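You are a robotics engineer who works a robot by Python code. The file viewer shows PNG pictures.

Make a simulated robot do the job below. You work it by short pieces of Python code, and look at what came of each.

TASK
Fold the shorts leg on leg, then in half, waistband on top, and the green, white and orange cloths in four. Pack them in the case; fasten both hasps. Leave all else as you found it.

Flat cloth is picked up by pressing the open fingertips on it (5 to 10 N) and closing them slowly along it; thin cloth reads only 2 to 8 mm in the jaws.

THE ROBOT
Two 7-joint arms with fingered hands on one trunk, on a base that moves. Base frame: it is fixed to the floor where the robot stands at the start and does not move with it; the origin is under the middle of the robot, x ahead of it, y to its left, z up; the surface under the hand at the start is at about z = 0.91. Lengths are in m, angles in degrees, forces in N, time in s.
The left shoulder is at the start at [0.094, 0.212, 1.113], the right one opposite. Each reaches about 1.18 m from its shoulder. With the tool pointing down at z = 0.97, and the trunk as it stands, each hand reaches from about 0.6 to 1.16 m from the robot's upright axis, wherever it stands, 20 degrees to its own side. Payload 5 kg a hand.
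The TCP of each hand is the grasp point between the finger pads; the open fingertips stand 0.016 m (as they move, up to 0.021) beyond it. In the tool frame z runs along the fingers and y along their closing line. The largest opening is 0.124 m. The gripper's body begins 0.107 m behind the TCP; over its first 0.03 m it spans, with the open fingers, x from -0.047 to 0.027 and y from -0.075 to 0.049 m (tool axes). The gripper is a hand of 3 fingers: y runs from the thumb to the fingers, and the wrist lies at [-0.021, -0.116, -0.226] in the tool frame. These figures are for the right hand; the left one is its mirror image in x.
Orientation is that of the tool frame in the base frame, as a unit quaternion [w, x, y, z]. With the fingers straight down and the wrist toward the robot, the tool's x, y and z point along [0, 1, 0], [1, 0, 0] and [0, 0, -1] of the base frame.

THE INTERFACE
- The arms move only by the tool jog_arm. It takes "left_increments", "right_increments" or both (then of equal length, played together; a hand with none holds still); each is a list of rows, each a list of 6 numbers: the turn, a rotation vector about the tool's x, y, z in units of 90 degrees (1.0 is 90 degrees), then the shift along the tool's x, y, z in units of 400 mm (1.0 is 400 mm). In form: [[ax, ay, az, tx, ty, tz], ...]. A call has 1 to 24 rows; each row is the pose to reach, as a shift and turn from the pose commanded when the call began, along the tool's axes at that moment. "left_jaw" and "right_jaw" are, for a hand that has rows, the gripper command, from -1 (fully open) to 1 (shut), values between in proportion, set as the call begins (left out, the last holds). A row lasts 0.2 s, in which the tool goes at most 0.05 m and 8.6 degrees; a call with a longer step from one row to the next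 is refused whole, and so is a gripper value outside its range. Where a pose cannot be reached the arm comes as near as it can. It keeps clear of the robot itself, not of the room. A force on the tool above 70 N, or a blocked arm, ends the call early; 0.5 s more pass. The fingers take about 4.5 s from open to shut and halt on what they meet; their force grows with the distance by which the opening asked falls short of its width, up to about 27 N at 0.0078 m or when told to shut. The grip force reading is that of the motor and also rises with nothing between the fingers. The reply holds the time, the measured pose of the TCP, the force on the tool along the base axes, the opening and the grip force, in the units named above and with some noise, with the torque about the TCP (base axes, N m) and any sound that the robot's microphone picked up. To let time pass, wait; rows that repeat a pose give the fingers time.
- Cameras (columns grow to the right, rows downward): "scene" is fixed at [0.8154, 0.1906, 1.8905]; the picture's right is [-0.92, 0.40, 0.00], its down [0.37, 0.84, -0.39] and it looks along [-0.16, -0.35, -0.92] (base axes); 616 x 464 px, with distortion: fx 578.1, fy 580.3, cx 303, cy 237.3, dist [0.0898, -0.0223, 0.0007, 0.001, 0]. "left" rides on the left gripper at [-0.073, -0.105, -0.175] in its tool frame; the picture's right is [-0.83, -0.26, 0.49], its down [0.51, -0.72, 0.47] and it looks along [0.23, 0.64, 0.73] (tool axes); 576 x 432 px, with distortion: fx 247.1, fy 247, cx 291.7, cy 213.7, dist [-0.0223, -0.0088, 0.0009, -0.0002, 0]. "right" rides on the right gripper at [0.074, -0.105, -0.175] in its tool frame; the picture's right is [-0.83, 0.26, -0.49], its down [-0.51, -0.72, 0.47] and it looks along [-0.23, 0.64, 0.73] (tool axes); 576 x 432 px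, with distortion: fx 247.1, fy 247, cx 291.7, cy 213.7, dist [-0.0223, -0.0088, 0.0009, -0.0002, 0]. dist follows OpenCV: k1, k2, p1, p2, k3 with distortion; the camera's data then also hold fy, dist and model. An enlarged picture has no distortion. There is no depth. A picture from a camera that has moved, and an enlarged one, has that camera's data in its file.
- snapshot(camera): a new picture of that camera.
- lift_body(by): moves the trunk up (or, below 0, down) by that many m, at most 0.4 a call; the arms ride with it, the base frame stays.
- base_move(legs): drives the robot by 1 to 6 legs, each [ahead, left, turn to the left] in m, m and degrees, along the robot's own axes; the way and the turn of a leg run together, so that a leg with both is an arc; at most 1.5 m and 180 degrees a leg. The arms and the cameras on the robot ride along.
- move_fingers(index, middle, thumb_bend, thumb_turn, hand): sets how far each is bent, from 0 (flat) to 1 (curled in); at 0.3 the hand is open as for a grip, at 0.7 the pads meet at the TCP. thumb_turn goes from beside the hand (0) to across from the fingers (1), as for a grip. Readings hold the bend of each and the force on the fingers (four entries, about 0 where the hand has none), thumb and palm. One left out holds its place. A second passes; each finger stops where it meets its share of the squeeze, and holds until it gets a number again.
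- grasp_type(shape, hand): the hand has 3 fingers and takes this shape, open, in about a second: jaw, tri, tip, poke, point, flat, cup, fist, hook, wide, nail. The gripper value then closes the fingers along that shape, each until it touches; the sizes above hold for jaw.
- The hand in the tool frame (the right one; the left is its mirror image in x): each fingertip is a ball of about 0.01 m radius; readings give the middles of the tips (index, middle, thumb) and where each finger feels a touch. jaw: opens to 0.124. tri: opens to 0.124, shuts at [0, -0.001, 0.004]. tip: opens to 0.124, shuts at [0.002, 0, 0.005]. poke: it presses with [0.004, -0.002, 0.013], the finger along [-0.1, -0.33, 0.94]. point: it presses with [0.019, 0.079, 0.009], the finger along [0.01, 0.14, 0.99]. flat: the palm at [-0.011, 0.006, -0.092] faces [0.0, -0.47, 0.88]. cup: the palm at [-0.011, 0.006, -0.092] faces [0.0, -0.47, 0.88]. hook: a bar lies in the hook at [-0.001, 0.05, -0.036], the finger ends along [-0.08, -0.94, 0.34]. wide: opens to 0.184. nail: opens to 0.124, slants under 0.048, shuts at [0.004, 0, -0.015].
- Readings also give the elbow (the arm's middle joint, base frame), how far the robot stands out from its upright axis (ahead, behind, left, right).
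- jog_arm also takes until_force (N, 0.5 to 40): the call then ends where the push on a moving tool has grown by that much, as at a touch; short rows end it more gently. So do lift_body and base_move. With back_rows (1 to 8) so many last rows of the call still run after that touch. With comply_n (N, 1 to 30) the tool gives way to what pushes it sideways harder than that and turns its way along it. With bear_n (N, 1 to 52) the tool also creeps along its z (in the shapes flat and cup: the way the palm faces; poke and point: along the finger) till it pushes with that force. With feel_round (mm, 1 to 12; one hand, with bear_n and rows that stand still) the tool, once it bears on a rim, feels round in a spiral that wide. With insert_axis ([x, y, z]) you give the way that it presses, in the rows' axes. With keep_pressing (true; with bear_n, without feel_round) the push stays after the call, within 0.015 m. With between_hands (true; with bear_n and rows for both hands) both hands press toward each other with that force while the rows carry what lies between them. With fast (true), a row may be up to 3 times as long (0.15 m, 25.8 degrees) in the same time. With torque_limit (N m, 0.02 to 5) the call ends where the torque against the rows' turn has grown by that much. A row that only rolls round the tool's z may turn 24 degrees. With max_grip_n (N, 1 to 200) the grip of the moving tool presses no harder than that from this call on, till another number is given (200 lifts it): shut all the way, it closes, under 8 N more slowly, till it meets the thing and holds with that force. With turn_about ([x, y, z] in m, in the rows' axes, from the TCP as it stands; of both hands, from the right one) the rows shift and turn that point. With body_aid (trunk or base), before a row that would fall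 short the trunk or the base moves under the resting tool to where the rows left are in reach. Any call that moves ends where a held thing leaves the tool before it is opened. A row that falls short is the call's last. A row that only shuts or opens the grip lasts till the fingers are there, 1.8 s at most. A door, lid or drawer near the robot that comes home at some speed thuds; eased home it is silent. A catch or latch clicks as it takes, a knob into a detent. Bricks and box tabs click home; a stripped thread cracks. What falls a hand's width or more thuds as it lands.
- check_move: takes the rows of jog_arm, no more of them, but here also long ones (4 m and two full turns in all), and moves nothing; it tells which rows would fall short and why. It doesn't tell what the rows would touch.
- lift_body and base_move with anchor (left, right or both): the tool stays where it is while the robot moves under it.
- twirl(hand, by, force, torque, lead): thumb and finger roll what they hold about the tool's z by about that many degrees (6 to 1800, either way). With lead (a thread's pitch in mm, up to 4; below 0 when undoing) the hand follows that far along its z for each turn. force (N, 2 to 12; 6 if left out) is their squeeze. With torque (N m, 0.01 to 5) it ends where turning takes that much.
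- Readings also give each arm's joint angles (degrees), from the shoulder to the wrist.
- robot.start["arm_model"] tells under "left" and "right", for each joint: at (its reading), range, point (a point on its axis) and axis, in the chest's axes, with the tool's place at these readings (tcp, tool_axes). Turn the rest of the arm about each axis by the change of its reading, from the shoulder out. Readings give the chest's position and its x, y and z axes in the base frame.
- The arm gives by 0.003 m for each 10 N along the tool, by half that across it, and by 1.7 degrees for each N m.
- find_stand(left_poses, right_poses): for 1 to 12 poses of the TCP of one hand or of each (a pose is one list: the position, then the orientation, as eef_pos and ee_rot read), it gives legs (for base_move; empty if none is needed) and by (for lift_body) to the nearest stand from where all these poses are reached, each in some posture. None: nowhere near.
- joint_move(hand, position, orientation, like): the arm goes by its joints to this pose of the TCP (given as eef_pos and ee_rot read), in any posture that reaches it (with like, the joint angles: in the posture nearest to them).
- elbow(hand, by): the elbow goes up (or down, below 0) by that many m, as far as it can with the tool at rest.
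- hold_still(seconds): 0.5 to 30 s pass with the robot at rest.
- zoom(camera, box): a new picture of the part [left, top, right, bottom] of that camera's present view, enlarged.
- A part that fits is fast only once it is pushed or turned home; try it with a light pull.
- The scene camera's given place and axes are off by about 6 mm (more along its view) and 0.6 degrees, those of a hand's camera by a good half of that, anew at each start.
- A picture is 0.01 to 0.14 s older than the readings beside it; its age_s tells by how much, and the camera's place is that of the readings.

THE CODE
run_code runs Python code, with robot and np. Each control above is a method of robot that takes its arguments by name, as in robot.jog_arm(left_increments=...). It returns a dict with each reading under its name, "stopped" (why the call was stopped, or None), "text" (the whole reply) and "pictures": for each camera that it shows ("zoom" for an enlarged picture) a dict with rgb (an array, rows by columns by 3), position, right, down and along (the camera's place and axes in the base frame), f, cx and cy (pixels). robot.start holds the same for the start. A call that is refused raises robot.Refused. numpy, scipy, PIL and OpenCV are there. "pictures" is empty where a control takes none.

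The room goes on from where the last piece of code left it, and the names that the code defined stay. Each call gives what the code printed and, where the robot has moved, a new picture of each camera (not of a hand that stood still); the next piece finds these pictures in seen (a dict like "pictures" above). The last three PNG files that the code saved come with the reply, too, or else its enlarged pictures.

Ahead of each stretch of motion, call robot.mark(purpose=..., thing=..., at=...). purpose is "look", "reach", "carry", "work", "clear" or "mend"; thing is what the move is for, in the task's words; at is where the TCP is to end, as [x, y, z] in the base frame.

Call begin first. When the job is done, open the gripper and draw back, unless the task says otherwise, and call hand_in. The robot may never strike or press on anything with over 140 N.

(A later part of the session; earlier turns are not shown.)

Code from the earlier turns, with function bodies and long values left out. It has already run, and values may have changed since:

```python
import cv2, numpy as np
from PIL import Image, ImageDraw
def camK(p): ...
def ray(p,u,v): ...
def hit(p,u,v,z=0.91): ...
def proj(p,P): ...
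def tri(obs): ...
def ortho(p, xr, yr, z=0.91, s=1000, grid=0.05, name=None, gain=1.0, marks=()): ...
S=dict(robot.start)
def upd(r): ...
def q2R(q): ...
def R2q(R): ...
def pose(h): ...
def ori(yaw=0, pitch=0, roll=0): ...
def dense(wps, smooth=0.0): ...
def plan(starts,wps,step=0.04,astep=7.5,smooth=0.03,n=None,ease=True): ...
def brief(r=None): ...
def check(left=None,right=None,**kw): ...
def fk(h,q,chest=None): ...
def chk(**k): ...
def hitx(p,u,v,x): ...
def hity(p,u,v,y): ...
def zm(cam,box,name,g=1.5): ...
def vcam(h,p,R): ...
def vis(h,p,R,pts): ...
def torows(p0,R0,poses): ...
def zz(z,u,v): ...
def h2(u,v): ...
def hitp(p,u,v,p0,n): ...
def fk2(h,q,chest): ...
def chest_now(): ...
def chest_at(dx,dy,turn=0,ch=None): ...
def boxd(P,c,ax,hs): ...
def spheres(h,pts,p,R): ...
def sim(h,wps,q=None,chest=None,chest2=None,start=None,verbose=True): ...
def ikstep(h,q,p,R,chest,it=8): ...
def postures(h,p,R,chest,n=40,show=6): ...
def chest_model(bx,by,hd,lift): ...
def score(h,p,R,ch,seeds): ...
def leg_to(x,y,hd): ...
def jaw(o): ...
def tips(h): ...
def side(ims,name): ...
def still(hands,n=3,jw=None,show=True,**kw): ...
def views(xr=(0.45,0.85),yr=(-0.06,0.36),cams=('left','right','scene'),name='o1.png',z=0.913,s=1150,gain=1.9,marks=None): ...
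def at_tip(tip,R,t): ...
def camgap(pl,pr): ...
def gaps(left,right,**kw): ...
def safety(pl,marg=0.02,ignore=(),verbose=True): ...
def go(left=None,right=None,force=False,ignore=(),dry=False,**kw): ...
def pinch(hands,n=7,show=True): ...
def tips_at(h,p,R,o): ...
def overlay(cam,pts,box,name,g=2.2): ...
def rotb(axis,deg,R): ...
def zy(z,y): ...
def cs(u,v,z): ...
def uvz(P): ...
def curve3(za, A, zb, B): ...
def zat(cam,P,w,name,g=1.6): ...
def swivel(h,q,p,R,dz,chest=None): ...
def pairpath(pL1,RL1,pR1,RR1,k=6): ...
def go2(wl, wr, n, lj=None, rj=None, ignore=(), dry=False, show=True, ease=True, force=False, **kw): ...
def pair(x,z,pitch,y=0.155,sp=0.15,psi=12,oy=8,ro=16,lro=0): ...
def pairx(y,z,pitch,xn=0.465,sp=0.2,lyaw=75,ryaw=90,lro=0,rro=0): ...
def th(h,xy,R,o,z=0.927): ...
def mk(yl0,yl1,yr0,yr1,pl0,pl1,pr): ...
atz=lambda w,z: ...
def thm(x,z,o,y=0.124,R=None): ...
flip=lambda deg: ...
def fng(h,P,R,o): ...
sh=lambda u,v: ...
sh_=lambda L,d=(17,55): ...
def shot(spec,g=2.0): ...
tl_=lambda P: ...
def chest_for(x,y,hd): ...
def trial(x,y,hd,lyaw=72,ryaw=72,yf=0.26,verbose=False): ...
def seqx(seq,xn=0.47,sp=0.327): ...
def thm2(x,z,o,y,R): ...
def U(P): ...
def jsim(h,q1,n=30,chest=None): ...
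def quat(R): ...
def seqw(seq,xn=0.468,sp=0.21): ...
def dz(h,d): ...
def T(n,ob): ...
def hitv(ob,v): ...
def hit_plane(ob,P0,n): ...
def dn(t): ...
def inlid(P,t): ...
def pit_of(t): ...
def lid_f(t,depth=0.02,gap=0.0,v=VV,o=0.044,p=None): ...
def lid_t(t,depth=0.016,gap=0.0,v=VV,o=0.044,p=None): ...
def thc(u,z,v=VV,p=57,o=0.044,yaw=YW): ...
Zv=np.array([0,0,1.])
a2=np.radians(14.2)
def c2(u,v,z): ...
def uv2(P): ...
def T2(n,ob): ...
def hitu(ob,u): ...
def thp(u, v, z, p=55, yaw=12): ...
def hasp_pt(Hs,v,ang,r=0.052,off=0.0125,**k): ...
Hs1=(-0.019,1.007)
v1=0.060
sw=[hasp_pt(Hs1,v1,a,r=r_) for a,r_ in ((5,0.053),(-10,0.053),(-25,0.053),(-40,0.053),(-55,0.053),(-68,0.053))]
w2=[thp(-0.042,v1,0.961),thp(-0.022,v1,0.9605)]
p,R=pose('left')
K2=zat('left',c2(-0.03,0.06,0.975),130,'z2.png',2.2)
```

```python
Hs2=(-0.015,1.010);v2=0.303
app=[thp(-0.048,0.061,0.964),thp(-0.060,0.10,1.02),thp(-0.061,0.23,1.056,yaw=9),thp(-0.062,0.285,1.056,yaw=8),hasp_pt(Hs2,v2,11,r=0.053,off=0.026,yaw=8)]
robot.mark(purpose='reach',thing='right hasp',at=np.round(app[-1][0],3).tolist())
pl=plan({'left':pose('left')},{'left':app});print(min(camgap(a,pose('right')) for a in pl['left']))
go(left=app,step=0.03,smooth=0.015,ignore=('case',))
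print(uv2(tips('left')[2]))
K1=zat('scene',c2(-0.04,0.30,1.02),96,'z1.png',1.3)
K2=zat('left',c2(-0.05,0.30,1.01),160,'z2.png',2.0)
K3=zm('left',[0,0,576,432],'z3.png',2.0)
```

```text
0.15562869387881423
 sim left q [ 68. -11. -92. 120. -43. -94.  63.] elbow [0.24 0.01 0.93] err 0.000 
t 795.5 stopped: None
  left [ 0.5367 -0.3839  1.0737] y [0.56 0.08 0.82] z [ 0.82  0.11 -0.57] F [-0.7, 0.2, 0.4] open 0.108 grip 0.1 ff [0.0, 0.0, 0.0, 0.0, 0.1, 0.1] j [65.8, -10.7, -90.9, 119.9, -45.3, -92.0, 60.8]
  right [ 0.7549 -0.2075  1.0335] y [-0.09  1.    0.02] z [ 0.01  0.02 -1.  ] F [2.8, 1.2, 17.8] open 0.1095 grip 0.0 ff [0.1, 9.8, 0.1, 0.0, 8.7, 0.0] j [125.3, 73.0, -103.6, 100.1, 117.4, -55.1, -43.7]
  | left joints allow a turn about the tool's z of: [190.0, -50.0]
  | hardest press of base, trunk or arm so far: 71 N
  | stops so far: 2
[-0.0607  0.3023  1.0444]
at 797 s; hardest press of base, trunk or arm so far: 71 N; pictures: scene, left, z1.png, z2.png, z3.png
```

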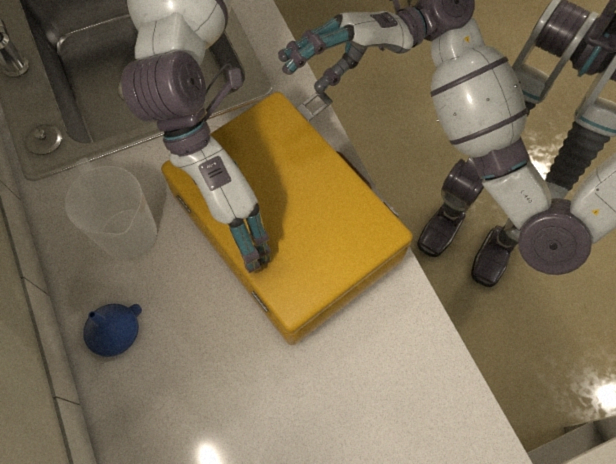

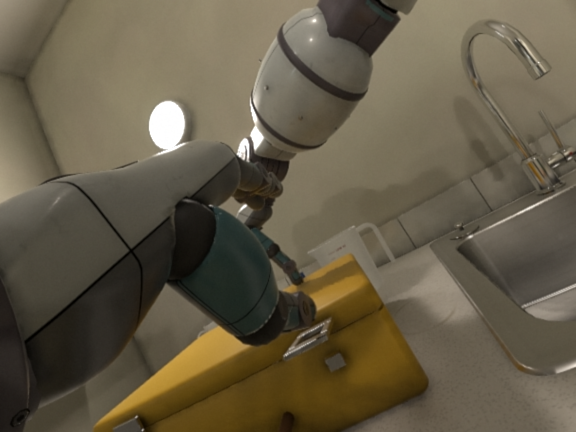

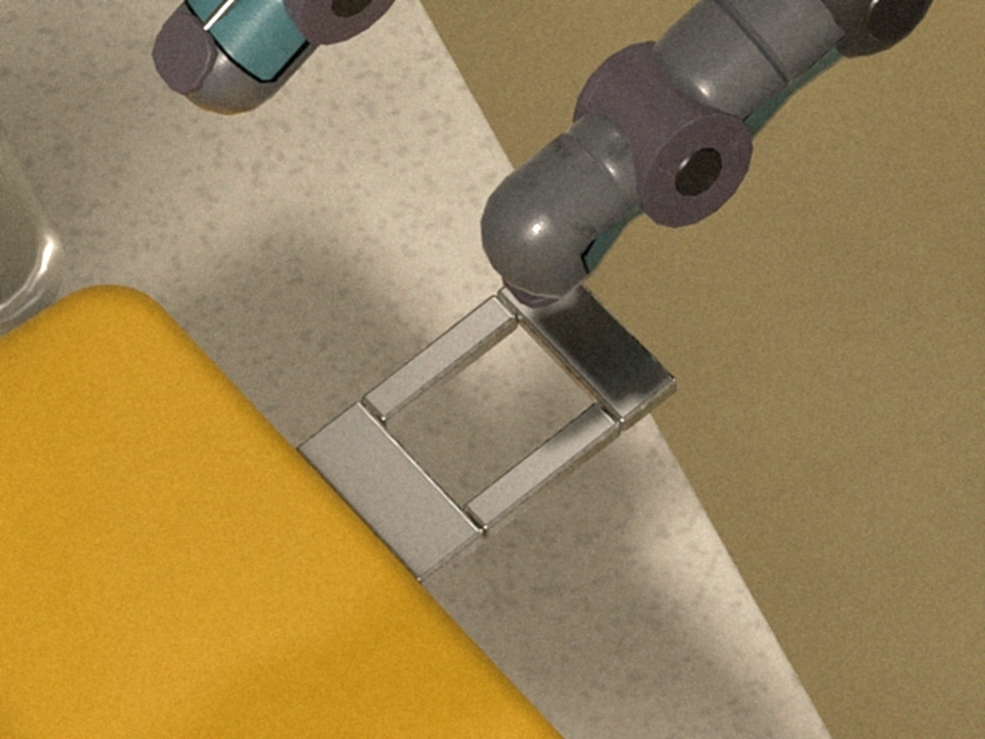

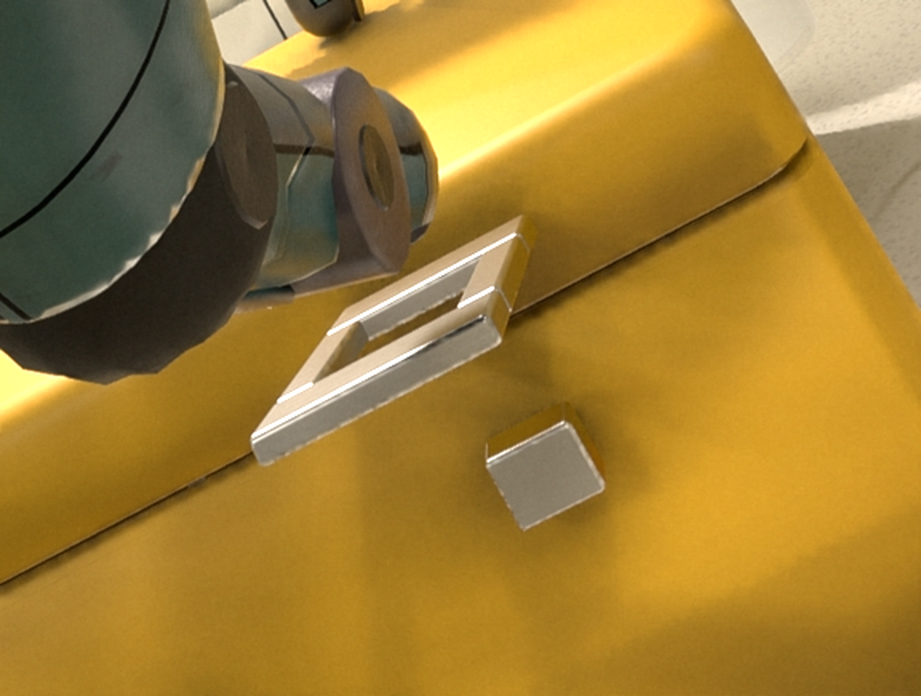

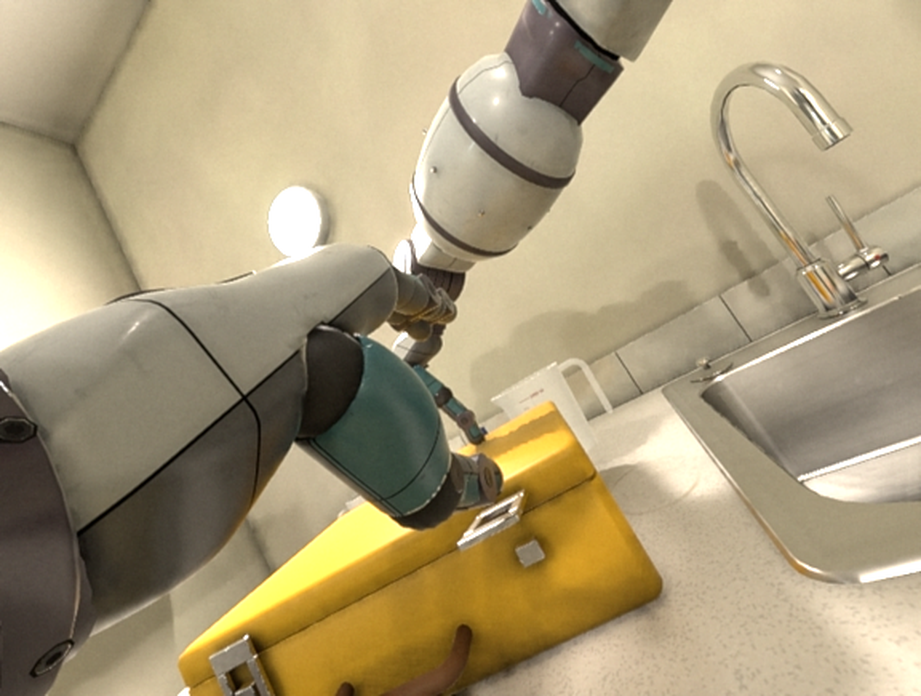

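```python
for n,ob,u in [('root v+',zz(K2,523,217),-0.016),('tip v+',zz(K2,486,316),-0.072),('tip v-',zz(K2,253,440),-0.072),('stud tl',zz(K2,487,462),-0.022),('stud bl',zz(K2,523,528),-0.022),('seam',zz(K2,620,260),-0.013)]:
    print(n,uv2(hitu(ob,u)))
print('thumb scene',uv2(hit(*zz(K1,540,235),1.041)),'tip v-',uv2(hit(*zz(K1,675,380),1.017)),'root',uv2(hit(*zz(K1,420,578),1.006)))
```

```text
root v+ [-0.016   0.3106  1.0103]
tip v+ [-0.072   0.3107  1.0196]
tip v- [-0.072   0.2751  1.0191]
stud tl [-0.022   0.2865  0.9808]
stud bl [-0.022   0.2864  0.9692]
seam [-0.013   0.3208  0.9959]
thumb scene [-0.0538  0.3075  1.041 ] tip v- [-0.065   0.2823  1.017 ] root [-0.0087  0.2833  1.006 ]
at 797 s; hardest press of base, trunk or arm so far: 71 N; pictures: none, as the robot has not moved
```

```python
Hs2=(-0.015,1.009);v2=0.295
sw=[hasp_pt(Hs2,v2,a,r=r_,yaw=8) for a,r_ in ((8,0.053),(-10,0.053),(-25,0.053),(-40,0.052),(-55,0.052),(-68,0.0515))]+[thp(-0.036,v2,0.9595,yaw=8),thp(-0.019,v2,0.959,yaw=8)]
robot.mark(purpose='work',thing='right hasp',at=np.round(thp(-0.026,v2,0.959,yaw=8)[0],3).tolist())
r=go(left=sw,n=19,ease=False,smooth=0.004,ignore=('case',),until_force=14)
p,R=pose('left');print(uv2(tips('left')[2]),[uv2(p+R@np.array(t)) for t in S['left_touch'] if t is not None])
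K1=zat('scene',c2(0.05,0.28,0.99),200,'z1.png',1.3)
K2=zat('left',c2(-0.02,0.295,0.978),130,'z2.png',2.2)
```

```text
sim left q [ 56.  -6. -88. 113. -52. -78.  65.] elbow [ 0.16 -0.    0.86] err 0.000 
t 801.8 stopped: None
  left [ 0.5704 -0.3672  0.9881] y [0.57 0.08 0.82] z [ 0.81  0.11 -0.58] F [-8.0, -1.4, 2.3] open 0.1098 grip 3.7 ff [0.0, 0.0, 0.0, 0.0, 7.8, 0.1] j [61.0, -5.7, -90.9, 113.0, -48.9, -82.1, 67.8]
  right [ 0.7547 -0.2073  1.0335] y [-0.1   1.    0.02] z [ 0.01  0.02 -1.  ] F [5.5, 2.5, 16.1] open 0.1104 grip 0.0 ff [0.0, 8.6, 0.0, 0.0, 8.0, 0.0] j [125.2, 72.9, -103.6, 100.0, 117.4, -55.1, -43.7]
  | left joints allow a turn about the tool's z of: [200.0, -70.0]
  | heard: click
  | hardest press of base, trunk or arm so far: 71 N
  | stops so far: 2
[-0.0253  0.2947  0.9576] [array([-0.0174,  0.2944,  0.9576])]
at 802 s; hardest press of base, trunk or arm so far: 71 N; pictures: scene, left, z1.png, z2.png
```

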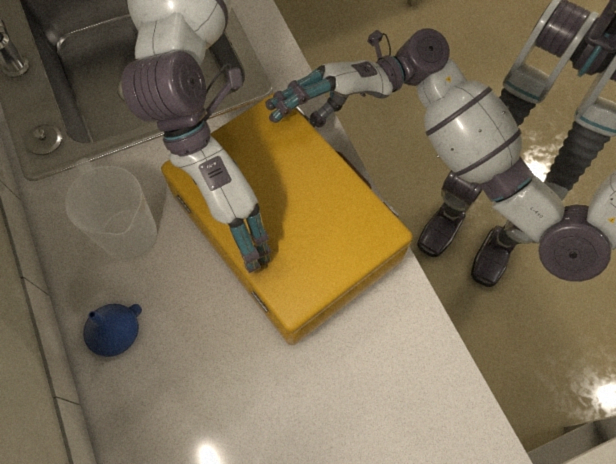

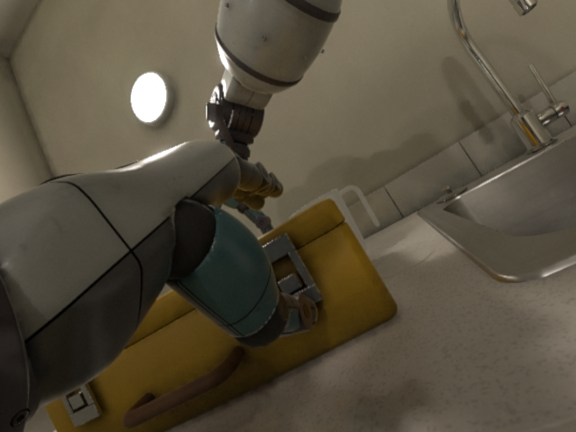

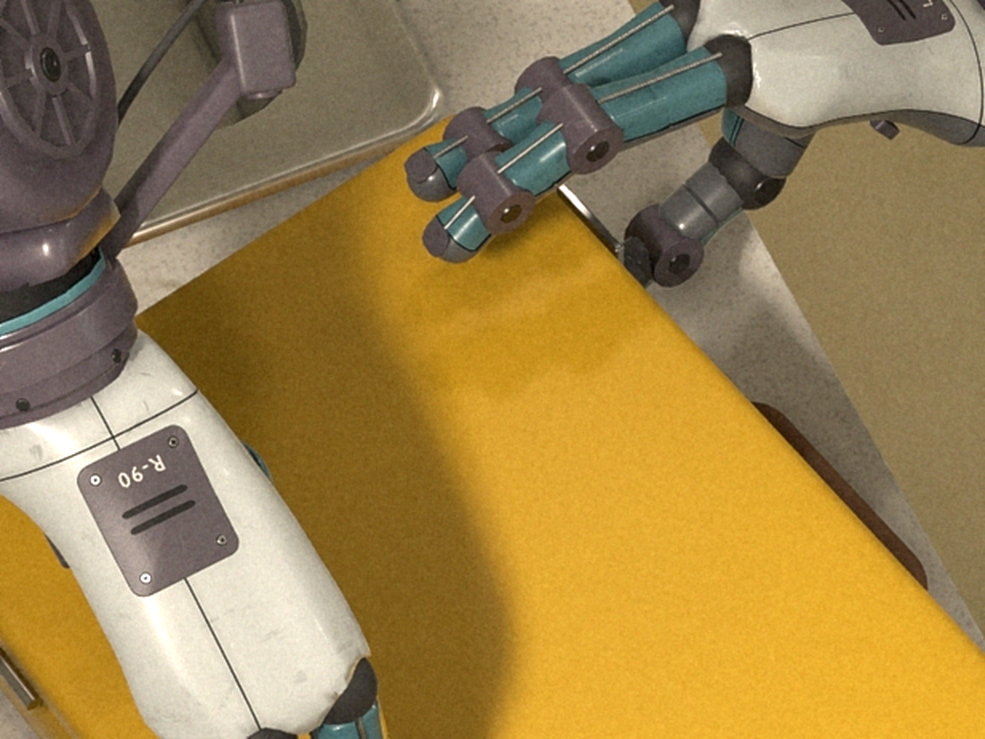

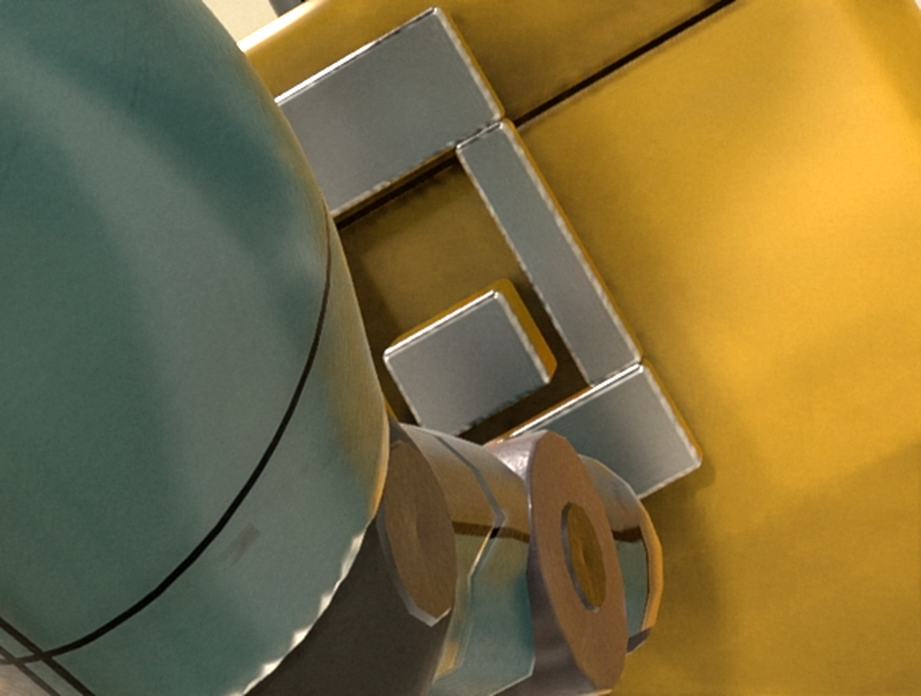

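```python
wl=[thp(-0.055,v2,0.962,yaw=8),thp(-0.085,0.25,1.01,yaw=8),thp(-0.095,0.19,1.06,p=48,yaw=8)]
p,R=pose('right')
wr=[(p+Zv*0.05,R),(c2(0.17,0.30,1.16),ori(85,4)),((0.64,-0.48,1.19),ori(75,6))]
pl=plan({'left':pose('left'),'right':pose('right')},{'left':wl,'right':wr},step=0.03,smooth=0.015)
g=min(camgap(a,b) for a,b in zip(pl['left'],pl['right']));print(g)
robot.mark(purpose='clear',thing='case',at=np.round(wl[-1][0],3).tolist())
if g>0.05: r=go(left=wl,right=wr,lj=-1,rj=-1,step=0.03,smooth=0.015,ignore=('case',))
K1=zat('left',c2(-0.015,0.06,0.98),110,'z1.png',2.2)
K2=zat('left',c2(-0.015,0.30,0.98),110,'z2.png',2.2)
K3=zat('right',c2(0.06,0.2,0.98),260,'z3.png',1.7)
```

```text
0.19221937750365645
 sim left q [ 56.  -2. -80. 136. -40. -91.  45.] elbow [0.14 0.03 0.86] err 0.000 
 sim right q [132. 110. -84. 118. 118. -75. -31.] elbow [ 0.3  -0.87  1.23] err 0.000 
t 806.3 stopped: None
  left [ 0.4814 -0.2805  1.0848] y [0.66 0.1  0.75] z [ 0.74  0.11 -0.66] F [-0.6, 0.1, 0.1] open 0.1224 grip 0.0 ff [0.0, 0.0, 0.0, 0.1, 0.0, 0.0] j [62.4, -1.0, -83.3, 136.0, -37.7, -95.6, 51.3]
  right [ 0.6408 -0.4802  1.1833] y [0.27 0.96 0.09] z [ 0.01  0.09 -1.  ] F [0.3, 0.1, -0.4] open 0.1164 grip 0.0 ff [0.0, 0.0, 0.1, 0.0, 0.0, 0.0] j [140.3, 109.6, -90.3, 118.0, 115.1, -77.8, -28.5]
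  | left joints allow a turn about the tool's z of: [270.0, -30.0]
  | right joints allow a turn about the tool's z of: [110.0, -80.0]
  | hardest press of base, trunk or arm so far: 71 N
  | stops so far: 2
at 807 s; hardest press of base, trunk or arm so far: 71 N; pictures: scene, right, left, z1.png, z2.png, z3.png
```

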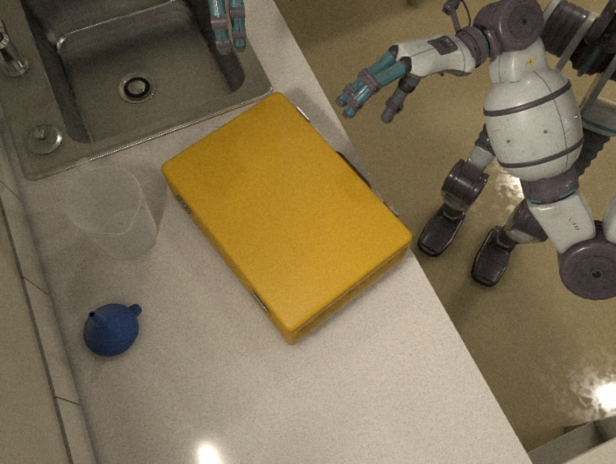

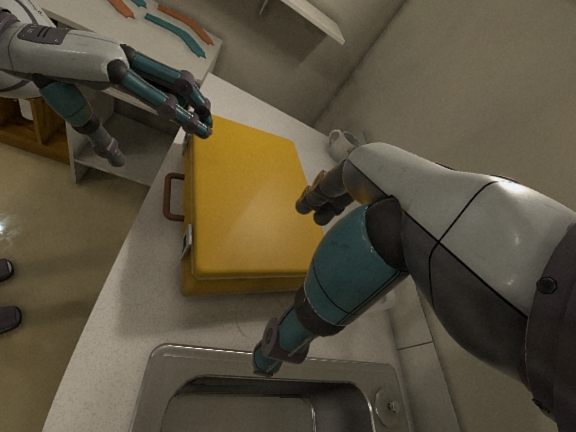

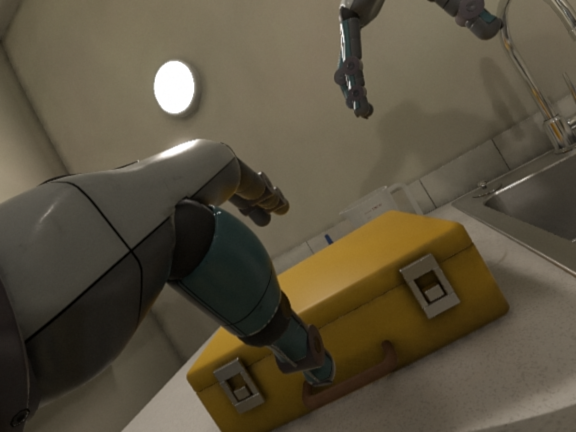

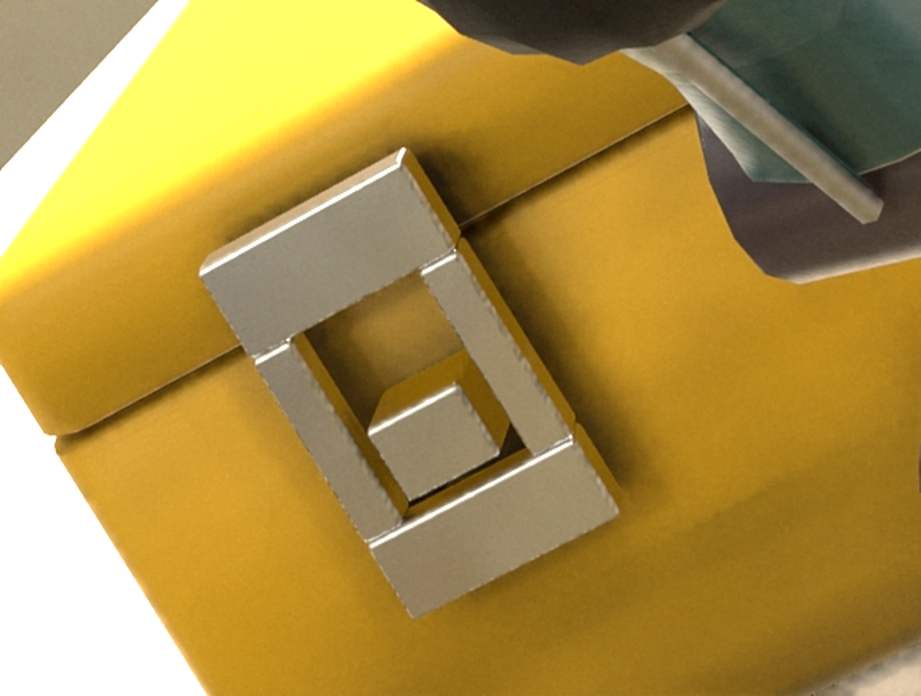

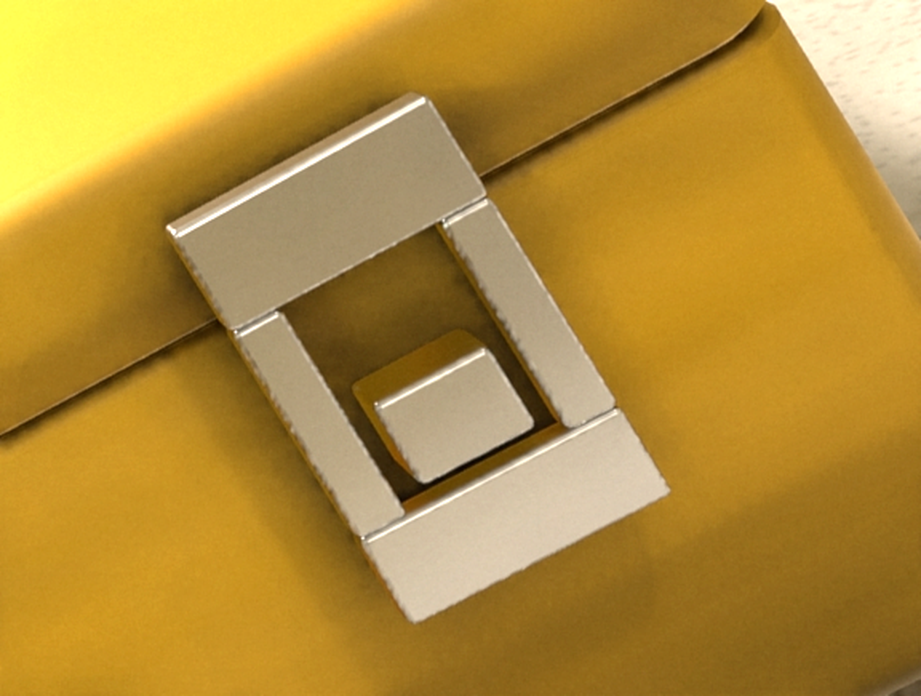

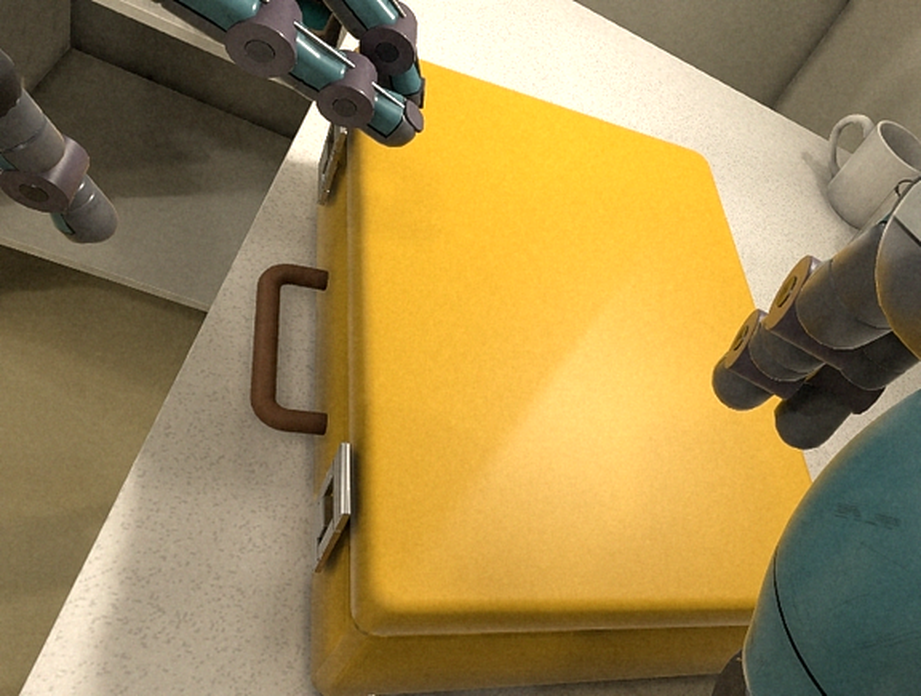

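```python
R2=zat('right',c2(-0.01,0.30,0.98),96,'z1.png',1.9)
from scipy.optimize import least_squares
def tilt(Z,pts):
    # corners: root v-, root v+, tip v+, tip v-  (outer face); wall direction fixed
    def f(x):
        u,v,z,a,yw=x;Uy=np.array([np.cos(a2+yw),np.sin(a2+yw),0]);Vy=np.array([np.sin(a2+yw),-np.cos(a2+yw),0]);o=c2(u,v,z);d=-Uy*np.sin(a)-Zv*np.cos(a)
        P=[o-Vy*0.0177,o+Vy*0.0177,o+Vy*0.0177+d*0.0585,o-Vy*0.0177+d*0.0585]
        return ((proj(Z,np.array(P))+.5)*1.6-.5-np.array(pts)).ravel()
    s=least_squares(f,[-0.02,0.18,1.01,0,0]);return s.x[:3].round(4),np.degrees(s.x[3:]).round(1),np.abs(s.fun).max().round(1)
print(tilt(K1,[(200,274),(402,160),(620,513),(414,617)]))
print(tilt(K2,[(168,234),(428,100),(670,489),(414,622)]))
now=robot.snapshot(camera='scene')['pictures']['scene']['rgb'];st0=robot.start['pictures']['scene']['rgb']
Image.fromarray(np.clip(np.hstack([st0,now])*1.3,0,255).astype(np.uint8)).save('z2.png')
print(uv2(hit(now if False else robot.snapshot(camera='scene')['pictures']['scene'],260,302,0.987)))
```

```text
(array([-0.0228,  0.0535,  1.0115]), array([-0.2,  0.8]), np.float64(1.7))
(array([-0.0199,  0.2945,  1.0126]), array([1., 0.]), np.float64(5.6))
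[0.2576 0.0692 0.987 ]
at 810 s; hardest press of base, trunk or arm so far: 71 N; pictures: z1.png, z2.png
```

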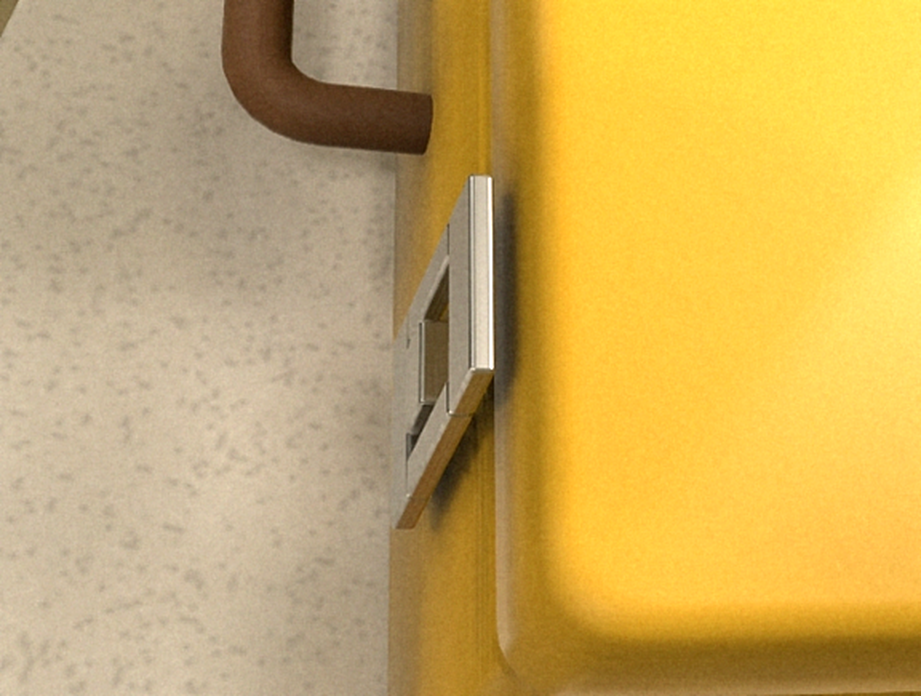

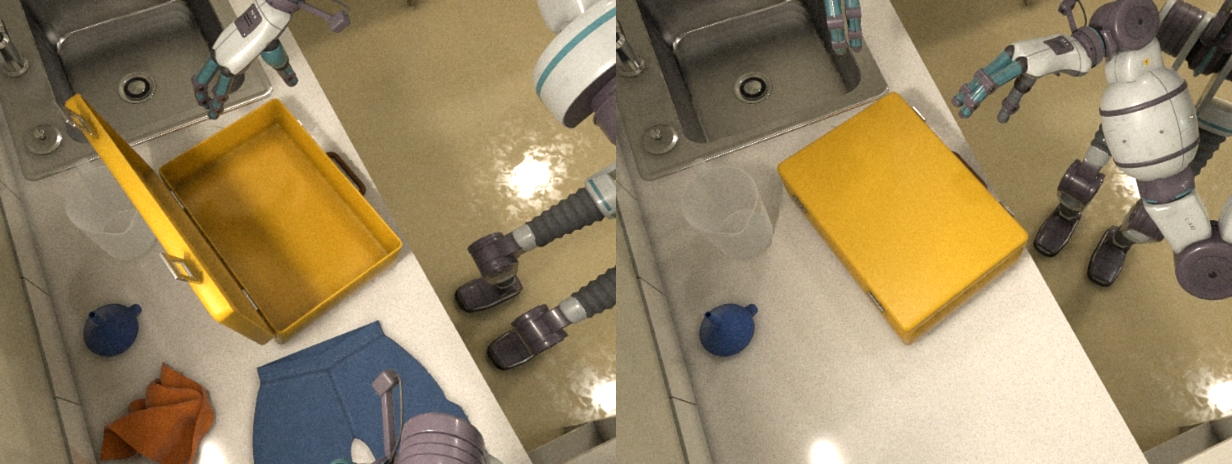

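Request:
hand_in()

```text
Handed in.
```

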